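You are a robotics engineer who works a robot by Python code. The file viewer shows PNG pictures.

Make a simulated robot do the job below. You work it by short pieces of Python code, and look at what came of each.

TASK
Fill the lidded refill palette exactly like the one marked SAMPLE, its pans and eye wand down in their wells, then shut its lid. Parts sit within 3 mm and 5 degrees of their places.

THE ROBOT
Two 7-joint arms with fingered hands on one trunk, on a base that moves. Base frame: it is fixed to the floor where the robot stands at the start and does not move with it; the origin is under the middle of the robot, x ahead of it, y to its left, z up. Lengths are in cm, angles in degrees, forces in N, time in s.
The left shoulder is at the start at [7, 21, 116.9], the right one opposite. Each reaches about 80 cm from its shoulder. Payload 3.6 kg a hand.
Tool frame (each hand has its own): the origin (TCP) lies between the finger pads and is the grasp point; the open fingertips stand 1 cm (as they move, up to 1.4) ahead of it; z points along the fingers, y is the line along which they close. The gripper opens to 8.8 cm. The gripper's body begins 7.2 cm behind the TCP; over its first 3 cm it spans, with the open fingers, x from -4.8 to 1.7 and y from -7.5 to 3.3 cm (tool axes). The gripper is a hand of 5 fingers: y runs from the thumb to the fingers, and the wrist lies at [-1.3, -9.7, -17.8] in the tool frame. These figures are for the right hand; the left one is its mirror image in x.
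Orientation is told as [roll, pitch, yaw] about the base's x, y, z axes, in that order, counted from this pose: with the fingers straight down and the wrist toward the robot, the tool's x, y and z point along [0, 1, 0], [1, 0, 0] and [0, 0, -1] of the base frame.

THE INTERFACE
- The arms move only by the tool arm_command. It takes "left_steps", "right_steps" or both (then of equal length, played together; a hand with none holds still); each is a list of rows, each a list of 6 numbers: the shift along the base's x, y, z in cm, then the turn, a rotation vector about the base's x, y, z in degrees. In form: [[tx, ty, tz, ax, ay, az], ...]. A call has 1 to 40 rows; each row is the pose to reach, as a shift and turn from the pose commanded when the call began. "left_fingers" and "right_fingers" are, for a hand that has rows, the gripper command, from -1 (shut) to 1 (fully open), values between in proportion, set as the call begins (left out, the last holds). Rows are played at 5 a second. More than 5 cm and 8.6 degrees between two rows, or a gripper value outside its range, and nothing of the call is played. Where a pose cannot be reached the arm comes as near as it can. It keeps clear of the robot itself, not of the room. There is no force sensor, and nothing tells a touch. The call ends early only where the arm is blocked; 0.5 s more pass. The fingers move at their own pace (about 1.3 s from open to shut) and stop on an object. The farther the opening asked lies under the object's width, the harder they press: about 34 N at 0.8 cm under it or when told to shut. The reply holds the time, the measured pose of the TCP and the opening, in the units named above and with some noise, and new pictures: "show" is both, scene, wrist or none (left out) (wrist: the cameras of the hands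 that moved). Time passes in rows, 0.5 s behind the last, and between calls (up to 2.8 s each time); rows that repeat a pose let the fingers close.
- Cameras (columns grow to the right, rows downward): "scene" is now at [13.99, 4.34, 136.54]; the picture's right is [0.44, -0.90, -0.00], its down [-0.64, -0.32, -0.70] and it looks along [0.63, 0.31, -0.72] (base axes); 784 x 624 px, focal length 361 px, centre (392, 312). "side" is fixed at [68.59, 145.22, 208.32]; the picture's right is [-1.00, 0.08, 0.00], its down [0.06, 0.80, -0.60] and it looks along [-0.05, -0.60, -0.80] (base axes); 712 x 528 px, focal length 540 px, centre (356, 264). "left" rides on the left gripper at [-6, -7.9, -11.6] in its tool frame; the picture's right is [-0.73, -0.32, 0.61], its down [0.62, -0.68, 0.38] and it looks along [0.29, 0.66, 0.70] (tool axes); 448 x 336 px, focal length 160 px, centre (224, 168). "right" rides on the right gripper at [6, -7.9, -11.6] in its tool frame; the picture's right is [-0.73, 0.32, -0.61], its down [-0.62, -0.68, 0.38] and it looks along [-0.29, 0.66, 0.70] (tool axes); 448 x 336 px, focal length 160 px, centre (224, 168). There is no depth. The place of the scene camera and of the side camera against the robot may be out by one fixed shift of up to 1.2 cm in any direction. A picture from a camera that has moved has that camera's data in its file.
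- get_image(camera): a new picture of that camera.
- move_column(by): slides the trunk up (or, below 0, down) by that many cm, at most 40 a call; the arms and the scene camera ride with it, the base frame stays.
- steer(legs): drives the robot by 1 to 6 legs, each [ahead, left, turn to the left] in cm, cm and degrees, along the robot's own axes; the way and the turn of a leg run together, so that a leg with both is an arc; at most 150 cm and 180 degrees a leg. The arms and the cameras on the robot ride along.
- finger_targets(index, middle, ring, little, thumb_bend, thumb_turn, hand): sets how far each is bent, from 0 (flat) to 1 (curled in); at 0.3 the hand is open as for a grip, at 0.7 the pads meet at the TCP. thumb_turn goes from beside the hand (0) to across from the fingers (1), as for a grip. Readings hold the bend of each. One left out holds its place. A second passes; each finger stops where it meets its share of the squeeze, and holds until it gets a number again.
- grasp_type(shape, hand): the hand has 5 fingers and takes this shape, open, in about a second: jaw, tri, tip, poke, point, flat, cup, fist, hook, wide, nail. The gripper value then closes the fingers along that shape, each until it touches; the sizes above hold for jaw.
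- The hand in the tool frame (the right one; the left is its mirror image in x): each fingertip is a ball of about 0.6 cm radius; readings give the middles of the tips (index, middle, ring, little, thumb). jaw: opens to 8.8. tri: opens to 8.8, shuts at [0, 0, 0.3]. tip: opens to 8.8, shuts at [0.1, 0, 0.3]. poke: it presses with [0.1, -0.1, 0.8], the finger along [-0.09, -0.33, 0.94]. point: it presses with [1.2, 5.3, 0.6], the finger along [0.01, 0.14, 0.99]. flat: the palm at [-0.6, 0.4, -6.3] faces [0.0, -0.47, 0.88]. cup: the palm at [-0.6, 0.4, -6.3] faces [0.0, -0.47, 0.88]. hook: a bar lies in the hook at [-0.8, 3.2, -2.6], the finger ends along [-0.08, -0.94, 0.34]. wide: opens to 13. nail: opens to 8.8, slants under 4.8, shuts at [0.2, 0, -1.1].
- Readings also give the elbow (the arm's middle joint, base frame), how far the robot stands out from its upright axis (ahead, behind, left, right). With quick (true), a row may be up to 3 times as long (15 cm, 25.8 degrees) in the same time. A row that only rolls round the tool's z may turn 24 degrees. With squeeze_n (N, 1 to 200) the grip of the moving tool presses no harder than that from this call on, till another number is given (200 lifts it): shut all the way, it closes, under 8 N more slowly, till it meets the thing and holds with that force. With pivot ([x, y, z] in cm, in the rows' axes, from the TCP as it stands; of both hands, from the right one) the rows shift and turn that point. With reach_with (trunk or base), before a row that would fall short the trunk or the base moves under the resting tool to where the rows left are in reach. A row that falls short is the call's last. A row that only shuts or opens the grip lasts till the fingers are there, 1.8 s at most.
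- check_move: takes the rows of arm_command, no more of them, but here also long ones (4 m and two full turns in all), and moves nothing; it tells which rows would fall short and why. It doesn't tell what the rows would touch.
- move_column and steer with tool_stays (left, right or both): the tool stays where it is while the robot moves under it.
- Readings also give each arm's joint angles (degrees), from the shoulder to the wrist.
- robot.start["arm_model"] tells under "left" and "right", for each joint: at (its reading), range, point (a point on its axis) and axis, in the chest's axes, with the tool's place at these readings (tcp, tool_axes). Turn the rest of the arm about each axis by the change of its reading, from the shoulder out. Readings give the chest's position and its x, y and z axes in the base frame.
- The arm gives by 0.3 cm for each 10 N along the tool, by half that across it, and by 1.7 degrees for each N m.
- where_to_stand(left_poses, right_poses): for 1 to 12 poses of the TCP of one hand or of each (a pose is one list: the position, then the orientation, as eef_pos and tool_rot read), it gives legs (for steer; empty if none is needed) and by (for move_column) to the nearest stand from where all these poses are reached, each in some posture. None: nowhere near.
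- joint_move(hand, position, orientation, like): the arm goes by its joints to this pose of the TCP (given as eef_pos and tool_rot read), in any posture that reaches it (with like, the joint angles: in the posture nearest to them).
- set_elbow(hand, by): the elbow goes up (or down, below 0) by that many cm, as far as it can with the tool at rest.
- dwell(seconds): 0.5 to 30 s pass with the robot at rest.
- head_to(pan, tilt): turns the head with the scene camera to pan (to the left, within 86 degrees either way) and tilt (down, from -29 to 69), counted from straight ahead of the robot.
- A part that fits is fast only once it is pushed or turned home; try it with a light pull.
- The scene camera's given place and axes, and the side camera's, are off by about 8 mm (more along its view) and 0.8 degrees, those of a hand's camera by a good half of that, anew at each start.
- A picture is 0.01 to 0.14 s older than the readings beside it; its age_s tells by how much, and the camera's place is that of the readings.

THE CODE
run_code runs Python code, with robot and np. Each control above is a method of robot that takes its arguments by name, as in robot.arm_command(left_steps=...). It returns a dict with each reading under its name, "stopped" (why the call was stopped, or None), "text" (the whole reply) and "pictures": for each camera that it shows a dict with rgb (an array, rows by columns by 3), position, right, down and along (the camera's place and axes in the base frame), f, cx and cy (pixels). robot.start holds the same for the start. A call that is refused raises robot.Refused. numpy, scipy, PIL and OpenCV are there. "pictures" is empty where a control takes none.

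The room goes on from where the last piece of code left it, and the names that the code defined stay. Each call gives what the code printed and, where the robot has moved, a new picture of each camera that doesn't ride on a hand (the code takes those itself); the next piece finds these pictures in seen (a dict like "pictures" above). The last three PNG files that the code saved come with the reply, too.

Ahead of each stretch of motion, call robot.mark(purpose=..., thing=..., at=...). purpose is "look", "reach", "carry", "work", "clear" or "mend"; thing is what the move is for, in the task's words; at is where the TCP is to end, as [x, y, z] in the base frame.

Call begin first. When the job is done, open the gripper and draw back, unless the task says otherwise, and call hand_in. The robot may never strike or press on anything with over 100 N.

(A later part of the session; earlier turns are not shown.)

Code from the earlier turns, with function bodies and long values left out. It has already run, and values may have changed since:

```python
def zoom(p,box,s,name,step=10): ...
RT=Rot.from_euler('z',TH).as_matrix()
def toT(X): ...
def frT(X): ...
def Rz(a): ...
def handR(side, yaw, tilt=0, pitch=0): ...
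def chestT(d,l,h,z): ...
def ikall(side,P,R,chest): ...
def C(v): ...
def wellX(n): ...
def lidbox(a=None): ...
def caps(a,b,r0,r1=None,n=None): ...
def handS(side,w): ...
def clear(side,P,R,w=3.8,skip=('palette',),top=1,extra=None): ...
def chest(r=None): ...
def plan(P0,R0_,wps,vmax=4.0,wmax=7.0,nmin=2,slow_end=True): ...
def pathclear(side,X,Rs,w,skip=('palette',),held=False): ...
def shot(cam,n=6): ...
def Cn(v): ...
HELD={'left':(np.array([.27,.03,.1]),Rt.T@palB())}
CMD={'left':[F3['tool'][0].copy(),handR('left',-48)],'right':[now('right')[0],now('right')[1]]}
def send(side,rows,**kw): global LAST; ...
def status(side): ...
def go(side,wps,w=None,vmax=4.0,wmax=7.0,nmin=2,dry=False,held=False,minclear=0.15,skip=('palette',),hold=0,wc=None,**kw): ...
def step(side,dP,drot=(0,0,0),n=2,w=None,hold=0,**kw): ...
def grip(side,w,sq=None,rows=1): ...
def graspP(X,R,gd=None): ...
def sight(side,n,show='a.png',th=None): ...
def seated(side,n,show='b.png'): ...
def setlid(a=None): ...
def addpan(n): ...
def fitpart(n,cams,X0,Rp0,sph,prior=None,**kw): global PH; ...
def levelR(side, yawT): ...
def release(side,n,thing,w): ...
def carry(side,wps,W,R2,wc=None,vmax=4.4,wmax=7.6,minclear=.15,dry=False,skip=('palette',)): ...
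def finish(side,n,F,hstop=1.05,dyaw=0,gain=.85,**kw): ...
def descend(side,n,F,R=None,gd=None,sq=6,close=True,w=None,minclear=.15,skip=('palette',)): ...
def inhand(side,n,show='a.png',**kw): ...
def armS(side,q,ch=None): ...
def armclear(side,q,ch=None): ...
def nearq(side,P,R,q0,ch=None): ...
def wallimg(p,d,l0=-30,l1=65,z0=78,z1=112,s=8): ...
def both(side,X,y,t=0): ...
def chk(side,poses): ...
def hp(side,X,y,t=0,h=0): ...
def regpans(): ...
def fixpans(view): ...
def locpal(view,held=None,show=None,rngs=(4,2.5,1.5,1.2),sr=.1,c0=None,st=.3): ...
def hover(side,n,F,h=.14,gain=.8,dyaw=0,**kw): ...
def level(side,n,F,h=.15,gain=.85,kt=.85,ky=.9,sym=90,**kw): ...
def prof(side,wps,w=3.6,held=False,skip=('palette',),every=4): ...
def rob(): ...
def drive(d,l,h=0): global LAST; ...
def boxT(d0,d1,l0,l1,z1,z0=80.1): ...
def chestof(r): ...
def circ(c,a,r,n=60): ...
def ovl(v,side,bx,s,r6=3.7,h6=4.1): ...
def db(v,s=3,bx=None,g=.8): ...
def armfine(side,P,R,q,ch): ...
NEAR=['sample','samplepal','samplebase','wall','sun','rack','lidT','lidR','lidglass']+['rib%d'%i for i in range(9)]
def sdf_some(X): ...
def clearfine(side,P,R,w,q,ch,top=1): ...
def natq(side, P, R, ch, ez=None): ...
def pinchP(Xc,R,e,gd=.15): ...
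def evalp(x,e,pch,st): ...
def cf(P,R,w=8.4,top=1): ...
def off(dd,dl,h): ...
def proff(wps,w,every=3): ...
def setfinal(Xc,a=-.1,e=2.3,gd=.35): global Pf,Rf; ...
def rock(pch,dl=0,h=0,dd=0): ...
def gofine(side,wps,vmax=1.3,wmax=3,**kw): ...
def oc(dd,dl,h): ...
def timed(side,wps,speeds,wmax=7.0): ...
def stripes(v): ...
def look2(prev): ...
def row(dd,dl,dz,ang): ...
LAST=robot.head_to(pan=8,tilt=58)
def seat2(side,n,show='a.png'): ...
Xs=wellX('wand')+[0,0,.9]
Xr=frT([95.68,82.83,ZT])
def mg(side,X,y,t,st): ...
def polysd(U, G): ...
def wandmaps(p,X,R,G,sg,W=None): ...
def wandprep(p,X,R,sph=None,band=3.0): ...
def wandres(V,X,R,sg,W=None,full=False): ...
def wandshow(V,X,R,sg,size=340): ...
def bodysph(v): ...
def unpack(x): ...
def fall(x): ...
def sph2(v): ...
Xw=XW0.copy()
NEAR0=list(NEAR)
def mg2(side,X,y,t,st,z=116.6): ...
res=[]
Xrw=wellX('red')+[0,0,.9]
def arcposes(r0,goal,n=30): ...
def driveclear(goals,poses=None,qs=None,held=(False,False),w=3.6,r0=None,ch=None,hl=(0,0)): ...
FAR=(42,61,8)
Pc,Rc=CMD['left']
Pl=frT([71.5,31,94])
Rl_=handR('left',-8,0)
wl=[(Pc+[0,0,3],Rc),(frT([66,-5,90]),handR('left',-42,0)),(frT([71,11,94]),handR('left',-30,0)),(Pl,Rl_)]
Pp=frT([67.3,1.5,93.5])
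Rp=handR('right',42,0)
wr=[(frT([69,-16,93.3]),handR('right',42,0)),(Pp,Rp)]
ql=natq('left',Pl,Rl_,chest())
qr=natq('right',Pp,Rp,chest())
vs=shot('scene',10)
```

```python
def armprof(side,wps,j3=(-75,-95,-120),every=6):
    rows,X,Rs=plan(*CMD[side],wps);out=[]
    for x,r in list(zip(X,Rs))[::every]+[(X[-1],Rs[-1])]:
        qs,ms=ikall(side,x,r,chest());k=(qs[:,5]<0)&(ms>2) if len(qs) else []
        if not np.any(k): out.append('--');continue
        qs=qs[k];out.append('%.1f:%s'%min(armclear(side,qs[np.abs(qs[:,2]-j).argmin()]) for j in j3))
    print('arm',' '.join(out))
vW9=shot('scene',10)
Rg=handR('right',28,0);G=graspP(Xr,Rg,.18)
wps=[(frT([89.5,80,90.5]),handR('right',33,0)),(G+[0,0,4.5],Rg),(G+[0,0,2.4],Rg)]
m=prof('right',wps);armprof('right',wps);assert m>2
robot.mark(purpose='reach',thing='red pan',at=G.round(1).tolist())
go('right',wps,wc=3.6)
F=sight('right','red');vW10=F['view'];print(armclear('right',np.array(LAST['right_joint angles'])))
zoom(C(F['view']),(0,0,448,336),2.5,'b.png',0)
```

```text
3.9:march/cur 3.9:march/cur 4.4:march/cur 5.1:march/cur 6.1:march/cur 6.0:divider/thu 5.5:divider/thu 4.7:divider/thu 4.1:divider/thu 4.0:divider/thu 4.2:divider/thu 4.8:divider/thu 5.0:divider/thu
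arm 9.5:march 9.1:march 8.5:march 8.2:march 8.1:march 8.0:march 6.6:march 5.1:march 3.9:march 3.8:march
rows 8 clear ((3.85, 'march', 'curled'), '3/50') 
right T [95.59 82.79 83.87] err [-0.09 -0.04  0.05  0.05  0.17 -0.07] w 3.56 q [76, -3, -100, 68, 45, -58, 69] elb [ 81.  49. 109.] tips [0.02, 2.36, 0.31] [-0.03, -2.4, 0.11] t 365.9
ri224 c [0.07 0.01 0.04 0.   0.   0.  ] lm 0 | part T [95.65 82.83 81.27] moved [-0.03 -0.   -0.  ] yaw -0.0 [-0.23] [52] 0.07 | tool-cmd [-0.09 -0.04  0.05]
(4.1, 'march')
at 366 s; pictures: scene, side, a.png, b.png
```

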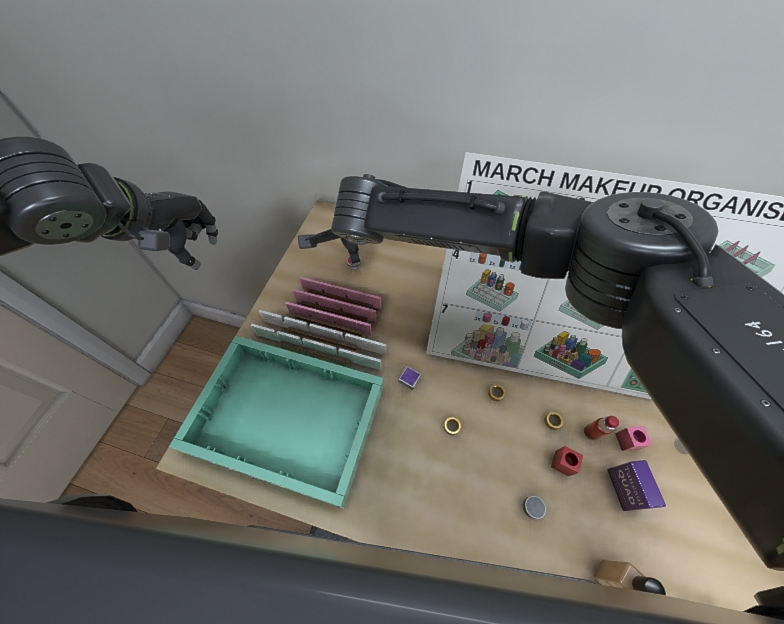

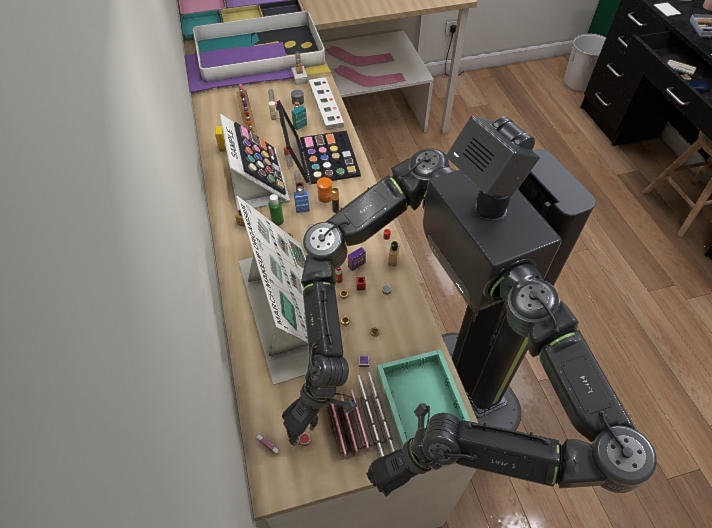

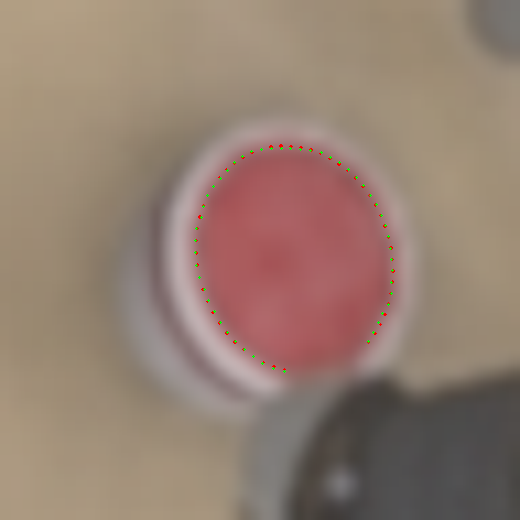

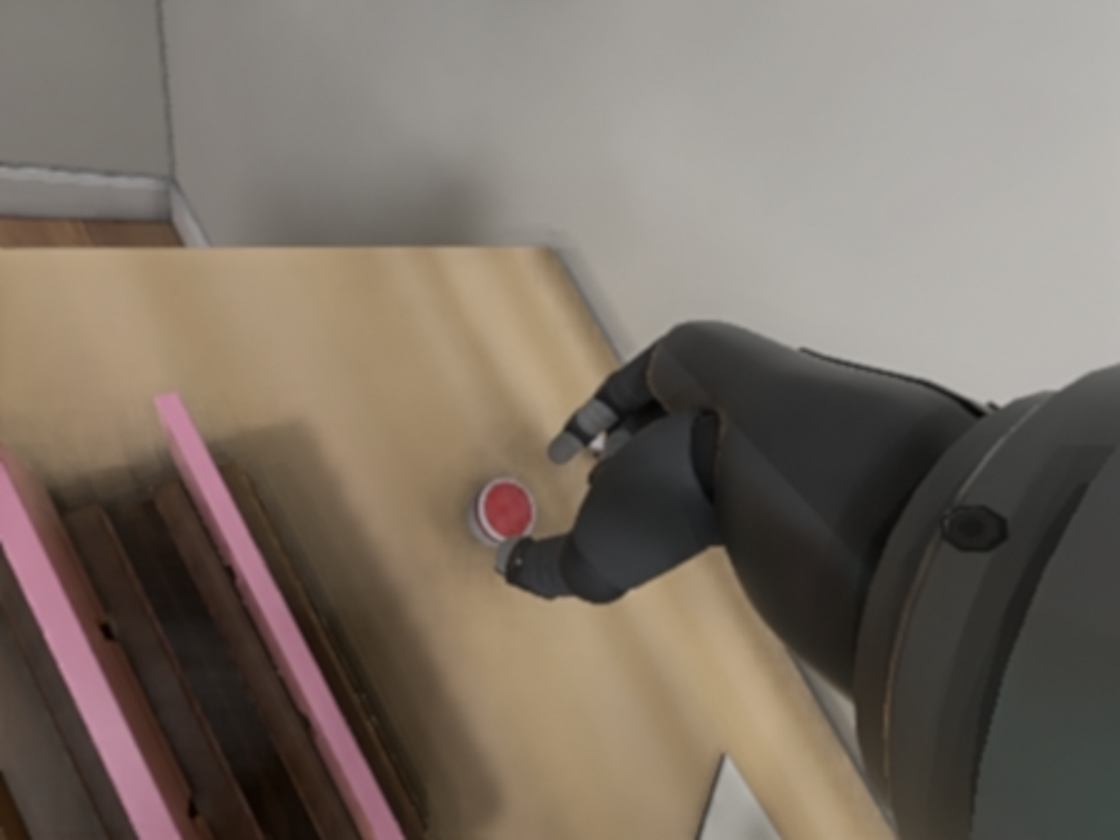

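```python
descend('right','red',F,gd=.18)
Gg=CMD['right'][0].copy();Rg=CMD['right'][1];HELD['right']=(HELD['right'][0],Rg.T@RT)
Xt0=frT([80.3,-13.2,98.3]);Xt1=frT([57.7,-12,81.5])
for st in [(32,-4,-25),(30,-2,-30),(33,0,-32),(30,-6,-25),(34,2,-38),(28,-4,-30)]:
    print(st,'wand',mg2('left',Xs,177,0,st),'red',mg2('right',Xrw,49,0,st)[:2],'lid',mg2('right',Xt0,87,0,st)[0],mg2('right',Xt1,87,25,st)[0])
```

```text
rows 4 clear ((5.08, 'dividers', 'thumb'), '0/50') 
right T [95.81 82.79 81.41] err [ 0.09 -0.07  0.03  0.03 -0.01  0.09] w 3.56 q [69, -4, -94, 65, 38, -58, 64] elb [ 80.  50. 106.] tips [0.02, 2.36, 0.31] [-0.03, -2.4, 0.11] t 367.2
right T [95.81 82.79 81.4 ] err [ 0.09 -0.06  0.02  0.05 -0.04  0.07] w 2.17 q [69, -4, -94, 65, 38, -58, 65] elb [ 80.  50. 106.] tips [0.16, 1.51, 0.33] [0.01, -1.93, 0.26] t 368.4
ri225 c [0.18 0.02 0.01 0.   0.   0.  ] lm 0 in hand [ 0.2  -0.06  0.13] tilt 1.1 [-0.2] [39] 0.07 tool-cmd [ 0.09 -0.06  0.02]
(32, -4, -25) wand (24, [88, 16, -118, 101, 124, -57, -93], 3.5, 'lidT') red (26, [84, 10, -118, 118, 36, -42, 60]) lid 24 9
(30, -2, -30) wand (23, [88, 20, -118, 98, 126, -58, -94], 3.5, 'lidT') red (33, [80, 10, -112, 111, 46, -41, 42]) lid 17 15
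(33, 0, -32) wand (27, [88, 17, -118, 100, 125, -54, -89], 3.5, 'lidT') red (27, [85, 11, -118, 117, 41, -38, 49]) lid 20 11
(30, -6, -25) wand (23, [88, 20, -119, 102, 124, -58, -96], 3.5, 'lidT') red (32, [77, 9, -111, 112, 41, -46, 49]) lid 22 13
(34, 2, -38) wand (29, [86, 22, -116, 103, 121, -52, -84], 3.5, 'lidT') red (29, [84, 10, -118, 115, 47, -35, 41]) lid 16 14
(28, -4, -30) wand (22, [88, 24, -118, 99, 126, -59, -97], 3.5, 'lidT') red (31, [68, 9, -100, 106, 48, -50, 28]) lid 11 20
at 368 s; pictures: scene, side, b.png
```

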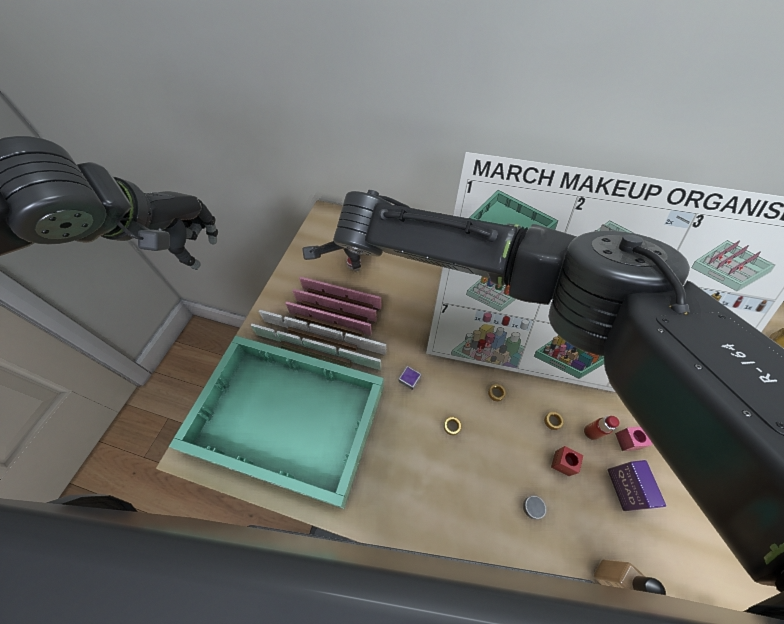

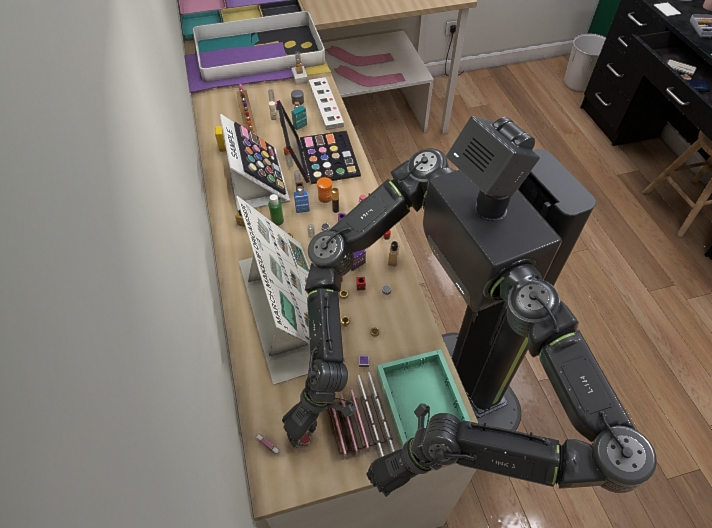

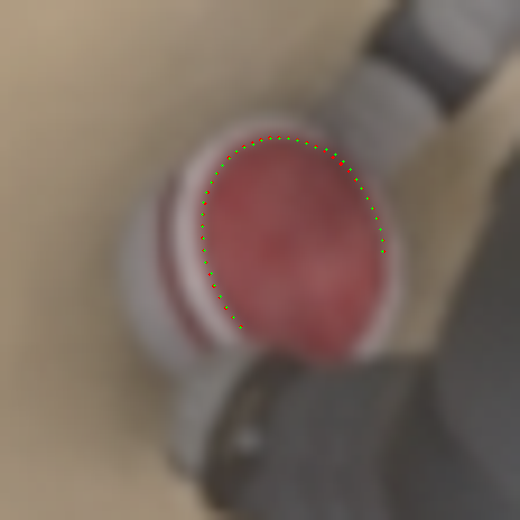

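```python
import inspect, time
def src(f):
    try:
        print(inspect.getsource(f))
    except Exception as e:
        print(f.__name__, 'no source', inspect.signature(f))
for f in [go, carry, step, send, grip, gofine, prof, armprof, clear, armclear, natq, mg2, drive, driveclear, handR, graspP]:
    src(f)
```

```text
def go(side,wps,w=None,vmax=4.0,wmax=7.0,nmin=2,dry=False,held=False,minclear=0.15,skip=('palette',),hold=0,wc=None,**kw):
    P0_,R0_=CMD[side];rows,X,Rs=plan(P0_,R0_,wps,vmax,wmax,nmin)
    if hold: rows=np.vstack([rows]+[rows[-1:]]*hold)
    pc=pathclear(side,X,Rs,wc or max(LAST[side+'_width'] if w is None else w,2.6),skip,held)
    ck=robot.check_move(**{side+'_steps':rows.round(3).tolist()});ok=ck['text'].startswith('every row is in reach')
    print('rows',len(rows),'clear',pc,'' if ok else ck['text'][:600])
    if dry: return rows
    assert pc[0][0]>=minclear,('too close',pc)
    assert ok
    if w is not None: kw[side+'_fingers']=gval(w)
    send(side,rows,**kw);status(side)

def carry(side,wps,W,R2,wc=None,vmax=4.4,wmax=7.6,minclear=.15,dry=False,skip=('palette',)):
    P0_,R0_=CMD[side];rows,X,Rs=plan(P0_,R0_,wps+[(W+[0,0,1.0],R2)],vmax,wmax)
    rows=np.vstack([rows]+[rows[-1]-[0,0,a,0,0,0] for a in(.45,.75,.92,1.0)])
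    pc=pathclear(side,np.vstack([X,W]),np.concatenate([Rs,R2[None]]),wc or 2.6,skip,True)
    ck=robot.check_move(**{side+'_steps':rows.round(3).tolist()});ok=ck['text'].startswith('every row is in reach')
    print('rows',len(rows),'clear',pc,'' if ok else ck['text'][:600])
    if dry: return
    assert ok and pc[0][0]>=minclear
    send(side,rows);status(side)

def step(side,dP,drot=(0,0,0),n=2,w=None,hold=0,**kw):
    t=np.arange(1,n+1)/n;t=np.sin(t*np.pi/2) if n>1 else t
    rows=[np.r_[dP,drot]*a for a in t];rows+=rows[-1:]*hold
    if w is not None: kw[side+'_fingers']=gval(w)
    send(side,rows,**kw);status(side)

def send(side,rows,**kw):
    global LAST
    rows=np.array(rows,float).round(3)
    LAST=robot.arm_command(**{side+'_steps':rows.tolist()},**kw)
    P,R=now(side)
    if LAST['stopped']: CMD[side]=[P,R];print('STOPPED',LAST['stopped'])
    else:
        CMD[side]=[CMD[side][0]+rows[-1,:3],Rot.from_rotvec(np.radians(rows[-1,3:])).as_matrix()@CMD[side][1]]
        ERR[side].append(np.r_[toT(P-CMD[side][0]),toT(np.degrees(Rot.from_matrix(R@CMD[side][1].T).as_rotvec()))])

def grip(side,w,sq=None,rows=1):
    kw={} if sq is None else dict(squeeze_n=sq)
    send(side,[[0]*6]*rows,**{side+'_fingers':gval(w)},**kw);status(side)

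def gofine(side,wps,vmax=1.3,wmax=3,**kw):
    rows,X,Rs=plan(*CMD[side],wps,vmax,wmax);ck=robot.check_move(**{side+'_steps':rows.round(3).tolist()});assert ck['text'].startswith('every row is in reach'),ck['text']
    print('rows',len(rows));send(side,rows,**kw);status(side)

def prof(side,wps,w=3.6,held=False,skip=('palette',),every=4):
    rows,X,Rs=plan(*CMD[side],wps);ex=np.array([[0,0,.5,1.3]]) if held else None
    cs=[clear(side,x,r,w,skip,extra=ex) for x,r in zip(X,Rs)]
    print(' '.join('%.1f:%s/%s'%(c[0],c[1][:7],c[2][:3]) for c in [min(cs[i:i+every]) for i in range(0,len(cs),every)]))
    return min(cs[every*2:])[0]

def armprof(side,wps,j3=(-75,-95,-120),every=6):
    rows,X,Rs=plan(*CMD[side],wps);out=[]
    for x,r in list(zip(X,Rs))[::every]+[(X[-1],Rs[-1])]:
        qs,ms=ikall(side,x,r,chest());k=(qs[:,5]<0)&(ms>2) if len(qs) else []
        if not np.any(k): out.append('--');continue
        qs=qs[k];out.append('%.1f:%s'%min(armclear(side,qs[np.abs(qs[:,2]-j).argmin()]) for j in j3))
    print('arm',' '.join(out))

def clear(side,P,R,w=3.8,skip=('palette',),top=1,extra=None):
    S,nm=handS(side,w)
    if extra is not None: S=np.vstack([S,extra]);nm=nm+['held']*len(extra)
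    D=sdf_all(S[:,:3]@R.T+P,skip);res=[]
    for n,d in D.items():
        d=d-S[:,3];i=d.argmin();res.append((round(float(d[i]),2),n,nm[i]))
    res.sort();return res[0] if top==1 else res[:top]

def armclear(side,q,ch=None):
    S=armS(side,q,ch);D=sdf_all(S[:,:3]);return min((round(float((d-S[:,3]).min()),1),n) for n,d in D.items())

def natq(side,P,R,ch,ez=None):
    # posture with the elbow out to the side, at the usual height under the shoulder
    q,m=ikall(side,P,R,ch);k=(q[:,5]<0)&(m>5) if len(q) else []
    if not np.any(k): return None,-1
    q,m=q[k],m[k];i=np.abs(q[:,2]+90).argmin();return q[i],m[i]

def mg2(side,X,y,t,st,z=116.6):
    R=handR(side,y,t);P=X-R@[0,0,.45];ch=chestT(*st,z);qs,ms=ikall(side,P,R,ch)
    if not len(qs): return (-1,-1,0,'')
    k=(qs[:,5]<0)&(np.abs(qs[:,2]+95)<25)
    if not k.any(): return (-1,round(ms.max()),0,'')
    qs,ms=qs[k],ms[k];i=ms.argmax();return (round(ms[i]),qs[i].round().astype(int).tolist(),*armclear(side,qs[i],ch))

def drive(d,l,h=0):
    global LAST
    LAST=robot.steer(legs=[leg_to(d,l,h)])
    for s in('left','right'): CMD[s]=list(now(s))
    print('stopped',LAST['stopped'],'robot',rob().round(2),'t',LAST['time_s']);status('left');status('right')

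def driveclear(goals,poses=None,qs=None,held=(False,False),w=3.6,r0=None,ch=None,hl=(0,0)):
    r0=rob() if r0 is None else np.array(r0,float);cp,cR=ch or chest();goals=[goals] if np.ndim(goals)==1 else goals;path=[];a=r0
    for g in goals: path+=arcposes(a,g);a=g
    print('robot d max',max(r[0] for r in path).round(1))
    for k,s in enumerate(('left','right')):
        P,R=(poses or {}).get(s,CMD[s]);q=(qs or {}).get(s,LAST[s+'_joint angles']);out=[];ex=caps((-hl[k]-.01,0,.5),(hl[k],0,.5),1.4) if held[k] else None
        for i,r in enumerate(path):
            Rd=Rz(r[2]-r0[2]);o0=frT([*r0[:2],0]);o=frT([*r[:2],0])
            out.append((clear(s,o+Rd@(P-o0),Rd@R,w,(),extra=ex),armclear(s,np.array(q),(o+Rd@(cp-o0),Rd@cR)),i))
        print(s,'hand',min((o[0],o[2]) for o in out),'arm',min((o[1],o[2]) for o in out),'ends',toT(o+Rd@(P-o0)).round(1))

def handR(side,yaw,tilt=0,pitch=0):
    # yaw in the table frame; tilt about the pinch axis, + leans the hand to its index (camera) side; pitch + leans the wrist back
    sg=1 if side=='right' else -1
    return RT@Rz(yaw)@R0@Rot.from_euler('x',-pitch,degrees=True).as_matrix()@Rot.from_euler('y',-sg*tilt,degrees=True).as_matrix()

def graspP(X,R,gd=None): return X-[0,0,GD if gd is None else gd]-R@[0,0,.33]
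at 368 s; pictures: none, as the robot has not moved
```

```python
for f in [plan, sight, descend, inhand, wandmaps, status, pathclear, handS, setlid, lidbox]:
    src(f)
print(CMD, HELD)
status('left');status('right')
```

```text
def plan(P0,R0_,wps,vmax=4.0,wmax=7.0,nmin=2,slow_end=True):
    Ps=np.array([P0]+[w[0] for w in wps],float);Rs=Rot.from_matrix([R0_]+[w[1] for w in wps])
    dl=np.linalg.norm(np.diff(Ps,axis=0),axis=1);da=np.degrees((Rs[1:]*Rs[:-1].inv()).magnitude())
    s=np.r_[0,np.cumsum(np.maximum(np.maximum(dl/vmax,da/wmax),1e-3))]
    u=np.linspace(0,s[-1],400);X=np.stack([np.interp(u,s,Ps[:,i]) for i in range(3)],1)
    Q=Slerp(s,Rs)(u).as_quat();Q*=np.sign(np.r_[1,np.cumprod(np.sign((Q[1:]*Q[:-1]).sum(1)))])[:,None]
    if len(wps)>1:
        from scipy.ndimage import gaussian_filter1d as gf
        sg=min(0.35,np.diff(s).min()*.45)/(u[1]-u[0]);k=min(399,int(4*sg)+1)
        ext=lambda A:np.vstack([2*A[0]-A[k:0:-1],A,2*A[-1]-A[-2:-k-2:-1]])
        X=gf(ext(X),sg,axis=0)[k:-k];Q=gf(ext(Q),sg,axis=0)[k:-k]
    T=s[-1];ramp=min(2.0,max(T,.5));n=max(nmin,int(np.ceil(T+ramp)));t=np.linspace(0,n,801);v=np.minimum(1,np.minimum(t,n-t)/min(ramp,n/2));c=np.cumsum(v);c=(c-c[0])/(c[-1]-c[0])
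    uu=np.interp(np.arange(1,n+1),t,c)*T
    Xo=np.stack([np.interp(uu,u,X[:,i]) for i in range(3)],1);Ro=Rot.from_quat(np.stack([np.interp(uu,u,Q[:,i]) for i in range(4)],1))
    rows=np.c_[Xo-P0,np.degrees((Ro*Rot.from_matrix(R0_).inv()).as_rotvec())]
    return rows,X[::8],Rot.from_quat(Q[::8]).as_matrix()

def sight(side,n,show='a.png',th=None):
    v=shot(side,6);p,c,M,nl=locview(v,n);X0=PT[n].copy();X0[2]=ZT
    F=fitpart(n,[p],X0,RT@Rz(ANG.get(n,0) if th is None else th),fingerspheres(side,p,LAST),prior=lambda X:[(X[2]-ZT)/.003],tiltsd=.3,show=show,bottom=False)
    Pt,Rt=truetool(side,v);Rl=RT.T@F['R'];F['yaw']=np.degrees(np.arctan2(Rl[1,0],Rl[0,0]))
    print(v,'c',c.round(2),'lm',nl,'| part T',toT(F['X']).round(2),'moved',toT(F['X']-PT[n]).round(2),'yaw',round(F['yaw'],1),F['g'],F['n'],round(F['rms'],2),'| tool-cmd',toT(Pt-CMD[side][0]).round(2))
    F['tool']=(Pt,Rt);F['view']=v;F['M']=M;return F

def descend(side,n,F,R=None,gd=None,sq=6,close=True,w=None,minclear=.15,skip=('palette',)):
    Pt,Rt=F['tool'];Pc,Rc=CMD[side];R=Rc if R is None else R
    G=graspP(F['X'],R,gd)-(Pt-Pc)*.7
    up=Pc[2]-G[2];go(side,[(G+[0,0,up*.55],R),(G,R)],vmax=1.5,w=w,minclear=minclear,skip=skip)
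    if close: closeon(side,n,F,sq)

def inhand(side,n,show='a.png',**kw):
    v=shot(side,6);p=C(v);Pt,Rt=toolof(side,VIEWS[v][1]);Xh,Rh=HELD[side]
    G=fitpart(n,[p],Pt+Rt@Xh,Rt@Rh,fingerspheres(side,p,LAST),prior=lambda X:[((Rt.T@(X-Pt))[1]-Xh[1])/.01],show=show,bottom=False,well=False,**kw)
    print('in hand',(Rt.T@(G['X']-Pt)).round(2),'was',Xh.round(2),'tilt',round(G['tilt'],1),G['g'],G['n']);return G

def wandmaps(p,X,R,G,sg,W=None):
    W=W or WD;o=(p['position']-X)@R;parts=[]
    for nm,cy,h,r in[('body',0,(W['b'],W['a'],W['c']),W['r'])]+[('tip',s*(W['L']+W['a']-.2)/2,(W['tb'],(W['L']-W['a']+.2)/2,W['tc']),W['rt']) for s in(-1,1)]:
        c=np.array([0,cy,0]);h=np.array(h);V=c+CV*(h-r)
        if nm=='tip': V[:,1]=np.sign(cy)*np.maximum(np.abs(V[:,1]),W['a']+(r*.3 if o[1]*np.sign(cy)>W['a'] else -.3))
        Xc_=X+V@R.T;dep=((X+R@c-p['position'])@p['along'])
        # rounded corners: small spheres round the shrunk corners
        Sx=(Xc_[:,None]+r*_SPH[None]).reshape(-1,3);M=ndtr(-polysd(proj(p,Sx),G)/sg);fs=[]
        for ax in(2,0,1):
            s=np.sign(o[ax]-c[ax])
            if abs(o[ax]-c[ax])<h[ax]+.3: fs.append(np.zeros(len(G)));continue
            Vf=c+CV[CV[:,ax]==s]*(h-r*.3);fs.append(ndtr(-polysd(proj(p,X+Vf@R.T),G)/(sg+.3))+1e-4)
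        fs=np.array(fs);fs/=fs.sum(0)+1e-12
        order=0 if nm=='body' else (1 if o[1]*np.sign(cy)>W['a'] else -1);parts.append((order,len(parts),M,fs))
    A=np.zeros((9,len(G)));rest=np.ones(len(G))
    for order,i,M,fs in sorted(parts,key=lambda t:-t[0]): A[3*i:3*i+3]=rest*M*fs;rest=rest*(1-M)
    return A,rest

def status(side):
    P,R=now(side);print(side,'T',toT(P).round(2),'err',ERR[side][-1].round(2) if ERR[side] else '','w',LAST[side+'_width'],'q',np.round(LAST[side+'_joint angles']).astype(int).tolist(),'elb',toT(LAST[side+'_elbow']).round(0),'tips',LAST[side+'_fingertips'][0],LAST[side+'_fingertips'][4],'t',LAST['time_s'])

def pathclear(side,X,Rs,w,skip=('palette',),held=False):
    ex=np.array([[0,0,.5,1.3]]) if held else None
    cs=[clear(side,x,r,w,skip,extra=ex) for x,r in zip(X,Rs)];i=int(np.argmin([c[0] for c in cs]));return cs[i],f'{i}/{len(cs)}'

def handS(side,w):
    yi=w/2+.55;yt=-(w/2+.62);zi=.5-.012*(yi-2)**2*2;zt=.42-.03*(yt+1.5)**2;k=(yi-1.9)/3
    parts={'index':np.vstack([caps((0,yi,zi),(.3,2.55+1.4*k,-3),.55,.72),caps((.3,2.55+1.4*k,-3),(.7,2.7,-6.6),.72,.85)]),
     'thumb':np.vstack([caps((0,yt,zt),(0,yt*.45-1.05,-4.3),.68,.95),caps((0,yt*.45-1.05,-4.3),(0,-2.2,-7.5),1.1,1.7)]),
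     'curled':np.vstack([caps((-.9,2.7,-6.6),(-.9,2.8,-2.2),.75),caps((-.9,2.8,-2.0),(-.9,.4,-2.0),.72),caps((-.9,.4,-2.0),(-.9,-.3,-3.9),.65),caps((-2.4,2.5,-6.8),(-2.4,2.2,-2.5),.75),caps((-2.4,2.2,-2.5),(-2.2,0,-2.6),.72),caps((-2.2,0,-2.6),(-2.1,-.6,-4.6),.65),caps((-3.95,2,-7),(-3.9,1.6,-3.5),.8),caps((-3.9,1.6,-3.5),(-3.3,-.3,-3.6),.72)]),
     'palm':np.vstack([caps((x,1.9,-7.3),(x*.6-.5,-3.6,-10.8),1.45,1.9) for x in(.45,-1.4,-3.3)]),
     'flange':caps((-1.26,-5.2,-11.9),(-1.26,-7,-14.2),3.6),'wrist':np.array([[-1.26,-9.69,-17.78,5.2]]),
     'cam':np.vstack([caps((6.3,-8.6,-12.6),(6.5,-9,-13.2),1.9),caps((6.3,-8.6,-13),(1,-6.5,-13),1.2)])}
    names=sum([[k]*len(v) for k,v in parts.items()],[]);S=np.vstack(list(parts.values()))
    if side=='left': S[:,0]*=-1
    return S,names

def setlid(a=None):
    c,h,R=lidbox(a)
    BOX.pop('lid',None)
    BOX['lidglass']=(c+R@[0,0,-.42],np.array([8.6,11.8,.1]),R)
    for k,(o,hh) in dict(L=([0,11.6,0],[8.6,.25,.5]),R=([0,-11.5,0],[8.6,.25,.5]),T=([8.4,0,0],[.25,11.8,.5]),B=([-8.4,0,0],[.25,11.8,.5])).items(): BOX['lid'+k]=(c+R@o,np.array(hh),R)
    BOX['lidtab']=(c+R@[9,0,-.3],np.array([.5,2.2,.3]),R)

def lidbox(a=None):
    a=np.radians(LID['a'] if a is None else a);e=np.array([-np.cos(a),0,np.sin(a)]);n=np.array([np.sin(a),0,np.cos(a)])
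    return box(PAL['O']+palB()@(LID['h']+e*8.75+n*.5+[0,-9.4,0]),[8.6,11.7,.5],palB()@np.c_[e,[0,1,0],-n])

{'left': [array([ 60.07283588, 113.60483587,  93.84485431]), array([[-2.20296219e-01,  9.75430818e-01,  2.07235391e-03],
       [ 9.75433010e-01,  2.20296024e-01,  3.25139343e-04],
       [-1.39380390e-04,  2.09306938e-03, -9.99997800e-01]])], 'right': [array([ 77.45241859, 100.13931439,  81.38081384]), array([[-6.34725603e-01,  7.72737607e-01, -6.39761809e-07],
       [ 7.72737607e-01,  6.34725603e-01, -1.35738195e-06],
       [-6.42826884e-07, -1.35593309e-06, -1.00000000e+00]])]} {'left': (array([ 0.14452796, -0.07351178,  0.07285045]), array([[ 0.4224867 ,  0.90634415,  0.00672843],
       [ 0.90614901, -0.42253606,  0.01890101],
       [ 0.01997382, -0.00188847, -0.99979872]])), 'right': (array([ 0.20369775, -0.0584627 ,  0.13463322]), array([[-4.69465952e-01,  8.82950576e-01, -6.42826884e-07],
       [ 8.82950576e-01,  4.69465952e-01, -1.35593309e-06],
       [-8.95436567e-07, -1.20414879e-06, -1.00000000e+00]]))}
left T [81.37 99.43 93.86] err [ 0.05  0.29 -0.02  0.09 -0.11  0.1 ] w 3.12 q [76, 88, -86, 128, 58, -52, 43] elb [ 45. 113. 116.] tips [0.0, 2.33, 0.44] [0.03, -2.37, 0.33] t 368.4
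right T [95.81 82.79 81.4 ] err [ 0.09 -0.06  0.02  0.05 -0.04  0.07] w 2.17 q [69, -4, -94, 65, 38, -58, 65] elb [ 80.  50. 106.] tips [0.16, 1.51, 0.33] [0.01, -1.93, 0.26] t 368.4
at 368 s; pictures: none, as the robot has not moved
```

```python
r=rob();print(r)
def rel(a,b,z,r=None):
    r=rob() if r is None else r;h=np.radians(r[2]);return frT([r[0]+a*np.cos(h)-b*np.sin(h),r[1]+a*np.sin(h)+b*np.cos(h),z])
P0,Rr=CMD['right']
FS=(32,-1,-31)
for (a,b,z,y) in[(33,-36,97,45),(30,-32,97,45),(34,-30,98,50),(30,-36,95,45)]:
    Pr=rel(a,b,z);Rt_=handR('right',y+r[2])
    wps=[(P0+[0,0,4.5],Rr),(frT([89.5,80,90.5]),Rr),(frT([79,66,94]),handR('right',35)),(Pr,Rt_)]
    print((a,b,z,y),toT(Pr).round(1));prof('right',wps,2.6,True);armprof('right',wps)
    q,m=natq('right',Pr,Rt_,chest());print(q,m)
    Pl=rel(32,-1,97);Rl_=handR('left',-145+r[2]);ql,ml=natq('left',Pl,Rl_,chest());print('left',ql,ml)
    if q is not None: driveclear(FS,poses={'right':(Pr,Rt_),'left':(Pl,Rl_)},qs={'right':q,'left':ql},held=(True,True),w=2.6,hl=(2.2,0))
```

```text
[42.43450268 60.39401198  8.4       ]
(33, -36, 97, 45) [80.3 29.6 97. ]
5.3:divider/thu 4.2:divider/thu 4.5:divider/thu 4.8:march/cur 3.5:march/cur 4.4:march/cur 6.6:march/cur 7.0:march/cur 7.3:march/cur 7.7:march/cur 8.0:march/cur 8.3:march/cur 8.6:march/cur
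arm 3.0:march 6.2:march 8.9:march 11.1:march 13.5:march -- -- -- 19.4:march 19.6:march
[ 84.84876597 111.3734111  -91.25380154 130.62019198 106.78757531
 -51.51228694 -33.00437563] 13.379808018803487
left [ 86.83372351  26.71764644 -90.84074209 112.50823986 119.64693675
 -71.39360976 -65.29064963] 9.606390241445382
robot d max 43.8
left hand ((6.36, 'mascara', 'held'), 18) arm ((8.9, 'march'), 4) ends [ 58.9 -18.3  97. ]
right hand ((3.06, 'lidL', 'curled'), 9) arm ((14.2, 'lidT'), 6) ends [ 41.7 -48.9  97. ]
(30, -32, 97, 45) [76.8 33.1 97. ]
5.3:divider/thu 4.2:divider/thu 4.4:divider/thu 5.2:divider/hel 3.5:march/cur 3.8:march/cur 6.2:march/cur 7.3:march/cur 8.1:march/cur 8.9:march/cur 8.6:redlip/hel 8.6:redlip/hel 9.4:redlip/hel
arm 3.0:march 6.0:march 8.9:march 10.4:march 12.8:march -- -- -- -- --
None -1
left [ 86.83372351  26.71764644 -90.84074209 112.50823986 119.64693675
 -71.39360976 -65.29064963] 9.606390241445382
(34, -30, 98, 50) [80.5 35.7 98. ]
5.3:divider/thu 4.2:divider/thu 4.3:divider/thu 5.1:divider/hel 3.6:march/cur 3.6:march/cur 5.7:march/cur 6.8:march/cur 7.2:march/cur 7.5:march/cur 7.8:march/cur 8.2:march/cur 8.5:march/cur
arm 3.0:march 5.8:march 8.8:march 10.3:march 12.4:march -- -- -- 18.6:march 18.6:march
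[ 85.94517645 103.8277536  -89.64423824 136.36523109 101.18121808
 -51.74761262 -21.99858429] 7.6347689053795875
left [ 86.83372351  26.71764644 -90.84074209 112.50823986 119.64693675
 -71.39360976 -65.29064963] 9.606390241445382
robot d max 43.8
left hand ((6.36, 'mascara', 'held'), 18) arm ((8.9, 'march'), 4) ends [ 58.9 -18.3  97. ]
right hand ((4.03, 'lidT', 'curled'), 12) arm ((15.2, 'lidL'), 8) ends [ 45.7 -44.2  98. ]
(30, -36, 95, 45) [77.4 29.2 95. ]
5.3:divider/thu 4.2:divider/thu 4.5:divider/thu 4.7:march/cur 3.6:march/cur 4.5:march/cur 6.7:march/cur 7.3:march/cur 7.9:march/cur 7.7:redlip/hel 7.0:redlip/hel 7.2:redlip/hel 8.8:purpleb/hel
arm 3.0:march 6.2:march 8.9:march 11.2:march 13.5:march -- -- -- 19.8:mascara 19.6:mascara
[ 77.90758594 116.85666261 -91.67699569 134.23497914 107.63346343
 -45.57817057 -38.15936363] 9.765020855029945
left [ 86.83372351  26.71764644 -90.84074209 112.50823986 119.64693675
 -71.39360976 -65.29064963] 9.606390241445382
robot d max 43.8
left hand ((6.36, 'mascara', 'held'), 18) arm ((8.9, 'march'), 4) ends [ 58.9 -18.3  97. ]
right hand ((4.62, 'lidL', 'curled'), 9) arm ((14.2, 'lidT'), 6) ends [ 39.2 -47.3  95. ]
at 368 s; pictures: none, as the robot has not moved
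```

```python
def margins(side,wps,every=3,ch=None,P0=None):
    rows,X,Rs=plan(*(P0 or CMD[side]),wps);out=[]
    for x,R_ in list(zip(X,Rs))[::every]+[(X[-1],Rs[-1])]:
        q,m=natq(side,x,R_,ch or chest());out.append(int(m))
    return out
for (a,b,z,y) in[(36,-30,97,60),(36,-28,97,75),(37,-30,98,50),(38,-28,99,60),(35,-32,96,65)]:
    Pr=rel(a,b,z);Rt_=handR('right',y+r[2])
    wps=[(P0+[0,0,4.5],Rr),(frT([89.5,80,90.5]),Rr),(frT([84,62,96.5]),handR('right',45)),(Pr,Rt_)]
    print((a,b,z,y),toT(Pr).round(1));prof('right',wps,2.6,True);print(margins('right',wps))
    q,m=natq('right',Pr,Rt_,chest());print(q.round() if q is not None else None,m)
    if q is not None: driveclear(FS,poses={'right':(Pr,Rt_),'left':(Pl,Rl_)},qs={'right':q,'left':ql},held=(True,True),w=2.6,hl=(2.2,0))
```

```text
(36, -30, 97, 60) [82.4 36.  97. ]
5.3:divider/thu 4.2:divider/thu 4.2:divider/thu 5.2:divider/hel 2.0:march/cur 0.6:march/cur 1.7:march/cur 3.5:march/cur 4.1:march/cur 4.5:march/cur 5.0:march/cur 5.6:march/cur 6.1:march/cur
[18, 17, 13, 7, 5, 5, 6, 7, 9, 11, 8, 6, 5, 5, 6, 9, 12, 13]
[ 86.  98. -92. 129. 108. -54. -36.] 14.934452403187265
robot d max 43.8
left hand ((6.36, 'mascara', 'held'), 18) arm ((8.9, 'march'), 4) ends [ 58.9 -18.3  97. ]
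right hand ((2.01, 'lidL', 'curled'), 12) arm ((12.7, 'lidL'), 8) ends [ 47.4 -45.3  97. ]
(36, -28, 97, 75) [82.1 38.  97. ]
5.3:divider/thu 4.3:divider/thu 4.2:divider/thu 5.1:divider/hel 2.6:march/cur 0.6:march/cur 1.3:march/cur 3.2:march/cur 3.9:march/cur 4.4:march/cur 5.0:march/cur 5.6:march/cur 6.2:march/cur
[18, 18, 13, 7, 6, 5, 6, 7, 8, 10, 9, 7, 6, 7, 9, 11, 15, 16]
[ 72.  92. -78. 126. 115. -59. -49.] 17.90419180856037
robot d max 43.8
left hand ((6.36, 'mascara', 'held'), 18) arm ((8.9, 'march'), 4) ends [ 58.9 -18.3  97. ]
right hand ((2.31, 'lidT', 'curled'), 13) arm ((12.0, 'lidL'), 9) ends [ 48.4 -43.5  97. ]
(37, -30, 98, 50) [83.4 36.1 98. ]
5.3:divider/thu 4.2:divider/thu 4.2:divider/thu 5.2:divider/hel 2.1:march/cur 0.6:march/cur 1.6:march/cur 3.5:march/cur 4.0:march/cur 4.5:march/cur 5.0:march/cur 5.4:march/cur 5.9:march/cur
[18, 17, 13, 7, 5, 5, 6, 7, 9, 11, 8, 6, -1, -1, 5, 7, 10, 11]
[ 84.  98. -87. 131. 101. -52. -21.] 12.87312197500421
robot d max 43.8
left hand ((6.36, 'mascara', 'held'), 18) arm ((8.9, 'march'), 4) ends [ 58.9 -18.3  97. ]
right hand ((2.04, 'lidT', 'curled'), 12) arm ((14.1, 'lidT'), 8) ends [ 48.3 -45.8  98. ]
(38, -28, 99, 60) [84.1 38.2 99. ]
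5.3:divider/thu 4.3:divider/thu 4.2:divider/thu 5.1:divider/hel 2.6:march/cur 0.6:march/cur 1.2:march/cur 3.1:march/cur 3.9:march/cur 4.3:march/cur 4.7:march/cur 5.1:march/cur 5.5:march/cur
[18, 18, 13, 7, 6, 5, 6, 7, 8, 10, 9, 7, 6, 6, 8, 10, 13, 8]
[ 61.  92. -62. 128. 107. -55. -30.] 16.054557130955004
robot d max 43.8
left hand ((6.36, 'mascara', 'held'), 18) arm ((8.9, 'march'), 4) ends [ 58.9 -18.3  97. ]
right hand ((2.5, 'lidL', 'index'), 13) arm ((14.3, 'march'), 0) ends [ 50.2 -44.6  99. ]
(35, -32, 96, 65) [81.7 33.9 96. ]
5.3:divider/thu 4.2:divider/thu 4.3:divider/thu 5.1:march/pal 1.4:march/cur 0.7:march/cur 2.1:march/cur 3.7:march/cur 4.2:march/cur 4.7:march/cur 5.2:march/cur 5.7:march/cur 6.3:march/cur
[18, 17, 13, 6, 5, 5, 6, 8, 9, 10, 7, 5, 5, 5, 7, 10, 14, 16]
[ 77. 100. -85. 126. 114. -55. -49.] 17.890907960411482
robot d max 43.8
left hand ((6.36, 'mascara', 'held'), 18) arm ((8.9, 'march'), 4) ends [ 58.9 -18.3  97. ]
right hand ((1.58, 'lidL', 'curled'), 11) arm ((11.5, 'lidL'), 7) ends [ 45.5 -46.5  96. ]
at 368 s; pictures: none, as the robot has not moved
```

```python
for (a,b,z,y) in[(34,10,93,70),(33,11,92,75),(34,8,94,60)]:
    Pr=rel(a,b,z);Rt_=handR('right',y+r[2])
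    wps=[(P0+[0,0,4.5],Rr),(frT([89.5,80.5,90]),Rr),(Pr,Rt_)]
    print((a,b,z,y),toT(Pr).round(1));prof('right',wps,2.6,True);print(margins('right',wps))
    q,m=natq('right',Pr,Rt_,chest());print(q.round() if q is not None else None,m)
    for (a2,b2,z2,y2) in[(33,36,97,-90),(32,38,96,-70)]:
        Pl=rel(a2,b2,z2);Rl_=handR('left',y2+r[2]);ql,ml=natq('left',Pl,Rl_,chest());print('left',ql.round() if ql is not None else None,ml)
        if q is not None and ql is not None: driveclear(FS,poses={'right':(Pr,Rt_),'left':(Pl,Rl_)},qs={'right':q,'left':ql},held=(True,True),w=2.6,hl=(2.2,0))
def tabX(a): 
    c,h,R=lidbox(a);return c+R@[9,0,-.3]
for st in[(32,-1,-31),(30,-2,-30),(28,-1,-30),(29,1,-33)]:
    print(st,'red',mg2('right',wellX('red')+[0,0,.8],50,0,st),'wand',mg2('left',wellX('wand')+[0,0,.8],177,0,st))
    for s,y in(('left',-93),('right',87)):
        print('  ',s,[[mg2(s,tabX(a),y,t,st)[0] for a in(105,80,55,30,0)] for t in(-15,0,15)])
```

```text
(34, 10, 93, 70) [74.6 75.3 93. ]
5.3:divider/thu 4.8:divider/thu 4.0:divider/thu 4.0:divider/thu 4.3:divider/hel 4.6:divider/hel 5.0:divider/hel 5.3:divider/hel 5.7:divider/hel 6.1:divider/hel 6.3:divider/hel 6.7:divider/hel 7.1:divider/hel
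[18, 18, 16, 11, 8, 5, 6, 7, 8, 8, 9, 10, 12, 13, 14, 16, 17, 17]
[ 76.  20. -90. 124.  54. -63.  39.] 17.86741516202629
left [ 76.  97. -82. 115. 126. -75. -79.] 6.22472989948821
robot d max 43.8
left hand ((4.63, 'march', 'held'), 16) arm ((7.5, 'march'), 19) ends [78.8 12.9 97. ]
right hand ((3.47, 'mascara', 'held'), 21) arm ((6.8, 'lidT'), 12) ends [66.3 -9.9 93. ]
left [ 78. 106. -87. 119. 123. -63. -68.] 17.80058219126053
robot d max 43.8
left hand ((4.35, 'march', 'held'), 17) arm ((10.1, 'march'), 19) ends [79.  15.1 96. ]
right hand ((3.47, 'mascara', 'held'), 21) arm ((6.8, 'lidT'), 12) ends [66.3 -9.9 93. ]
(33, 11, 92, 75) [73.5 76.1 92. ]
5.3:divider/thu 4.7:divider/thu 4.0:divider/thu 4.2:divider/thu 4.3:divider/hel 4.5:divider/hel 4.8:divider/hel 5.0:divider/hel 5.2:divider/hel 5.4:divider/hel 5.7:divider/hel 5.9:divider/hel 6.1:greentr/hel
[18, 18, 15, 10, 7, 5, 6, 8, 8, 9, 11, 12, 14, 15, 16, 18, 19, 19]
[ 75.  18. -91. 122.  55. -61.  34.] 19.996821746216725
left [ 76.  97. -82. 115. 126. -75. -79.] 6.22472989948821
robot d max 43.8
left hand ((4.63, 'march', 'held'), 16) arm ((7.5, 'march'), 19) ends [78.8 12.9 97. ]
right hand ((2.09, 'mascara', 'held'), 22) arm ((6.4, 'lidL'), 12) ends [66.  -8.6 92. ]
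left [ 78. 106. -87. 119. 123. -63. -68.] 17.80058219126053
robot d max 43.8
left hand ((4.35, 'march', 'held'), 17) arm ((10.1, 'march'), 19) ends [79.  15.1 96. ]
right hand ((2.09, 'mascara', 'held'), 22) arm ((6.4, 'lidL'), 12) ends [66.  -8.6 92. ]
(34, 8, 94, 60) [74.9 73.3 94. ]
5.3:divider/thu 5.1:divider/thu 4.1:divider/thu 4.0:divider/thu 4.2:divider/hel 4.5:divider/hel 5.0:divider/hel 5.5:divider/hel 6.0:divider/hel 6.5:divider/hel 7.0:divider/hel 7.5:divider/hel 8.0:divider/hel
[18, 19, 17, 14, 10, 7, 5, 5, 6, 5, 6, 6, 7, 8, 9, 10, 11, 11]
[ 77.  22. -90. 129.  50. -69.  51.] 11.939690489140176
left [ 76.  97. -82. 115. 126. -75. -79.] 6.22472989948821
robot d max 43.8
left hand ((4.63, 'march', 'held'), 16) arm ((7.5, 'march'), 19) ends [78.8 12.9 97. ]
right hand ((4.15, 'mascara', 'held'), 21) arm ((7.4, 'lidT'), 12) ends [ 65.3 -11.7  94. ]
left [ 78. 106. -87. 119. 123. -63. -68.] 17.80058219126053
robot d max 43.8
left hand ((4.35, 'march', 'held'), 17) arm ((10.1, 'march'), 19) ends [79.  15.1 96. ]
right hand ((4.15, 'mascara', 'held'), 21) arm ((7.4, 'lidT'), 12) ends [ 65.3 -11.7  94. ]
(32, -1, -31) red (29, [84, 10, -118, 115, 43, -37, 48], 13.5, 'w_silver') wand (26, [87, 18, -118, 100, 125, -55, -91], 3.5, 'lidT')
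   left [[33, 24, 10, 3, 9], [30, 14, 2, -1, 2], [20, 6, -1, -1, -1]]
   right [[-1, 14, 24, 33, 34], [20, 28, 35, 23, 24], [31, 40, 23, 13, 15]]
(30, -2, -30) red (33, [79, 10, -112, 111, 47, -40, 40], 13.5, 'w_silver') wand (23, [87, 20, -118, 98, 126, -58, -94], 3.5, 'lidT')
   left [[31, 28, 13, 6, 11], [35, 18, 4, -1, 4], [24, 9, -1, -1, -1]]
   right [[-1, 13, 24, 33, 35], [17, 27, 37, 27, 28], [28, 38, 27, 17, 19]]
(28, -1, -30) red (36, [72, 13, -104, 107, 52, -44, 27], 13.7, 'w_silver') wand (22, [89, 18, -119, 93, 130, -59, -99], 3.5, 'lidT')
   left [[29, 33, 18, 10, 14], [35, 23, 9, 2, 7], [29, 14, 1, -1, 2]]
   right [[-1, 9, 21, 31, 34], [12, 25, 34, 32, 32], [26, 37, 32, 21, 23]]
(29, 1, -33) red (36, [72, 13, -104, 108, 55, -44, 22], 13.8, 'w_silver') wand (24, [89, 18, -119, 93, 130, -57, -97], 3.5, 'lidT')
   left [[31, 31, 16, 9, 14], [36, 21, 8, 1, 7], [27, 12, 0, -1, 3]]
   right [[-1, 7, 19, 29, 33], [10, 23, 32, 32, 33], [25, 36, 32, 21, 23]]
at 368 s; pictures: none, as the robot has not moved
```

```python
FS=(29,0,-31)
Pr=rel(34,11.5,93.5);Rt_=handR('right',76+r[2])
wps=[(P0+[0,0,4.5],Rr),(frT([89.5,80.5,90.3]),Rr),(Pr,Rt_)]
prof('right',wps,2.6,True);armprof('right',wps)
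q,m=natq('right',Pr,Rt_,chest());Pl=rel(32,38,96.5);Rl_=handR('left',-70+r[2]);ql,ml=natq('left',Pl,Rl_,chest())
driveclear(FS,poses={'right':(Pr,Rt_),'left':(Pl,Rl_)},qs={'right':q,'left':ql},held=(True,True),w=2.6,hl=(2.2,0))
robot.mark(purpose='carry',thing='red round pan',at=Pr.round(1).tolist())
go('right',wps,held=True,minclear=-1.0 if False else .15)
G=inhand('right','red')
```

```text
5.3:divider/thu 4.7:divider/thu 4.1:divider/thu 4.4:divider/hel 4.7:divider/hel 5.0:divider/hel 5.4:divider/hel 5.8:divider/hel 6.1:divider/hel 6.5:divider/hel 6.8:divider/hel 7.2:divider/hel 7.6:divider/hel
arm 3.0:march 4.8:march 7.9:march 8.2:march 7.8:march 7.7:march 7.7:march 7.8:march 7.8:march 7.9:march
robot d max 43.1
left hand ((6.08, 'march', 'held'), 15) arm ((12.1, 'march'), 18) ends [76.  16.1 96.5]
right hand ((2.93, 'mascara', 'held'), 22) arm ((7.8, 'lidL'), 12) ends [64.1 -7.7 93.5]
rows 14 clear ((4.12, 'dividers', 'thumb'), '10/50') 
right T [74.35 76.75 93.56] err [-0.04  0.01  0.06  0.08 -0.25  0.02] w 2.08 q [87, 17, -98, 120, 61, -52, 37] elb [ 83.  39. 115.] tips [-0.01, 1.53, 0.3] [0.01, -1.93, 0.26] t 371.8
in hand [ 0.24 -0.06  0.11] was [ 0.2  -0.06  0.13] tilt 0.6 [-0.21] [41]
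at 372 s; pictures: scene, side, a.png
```

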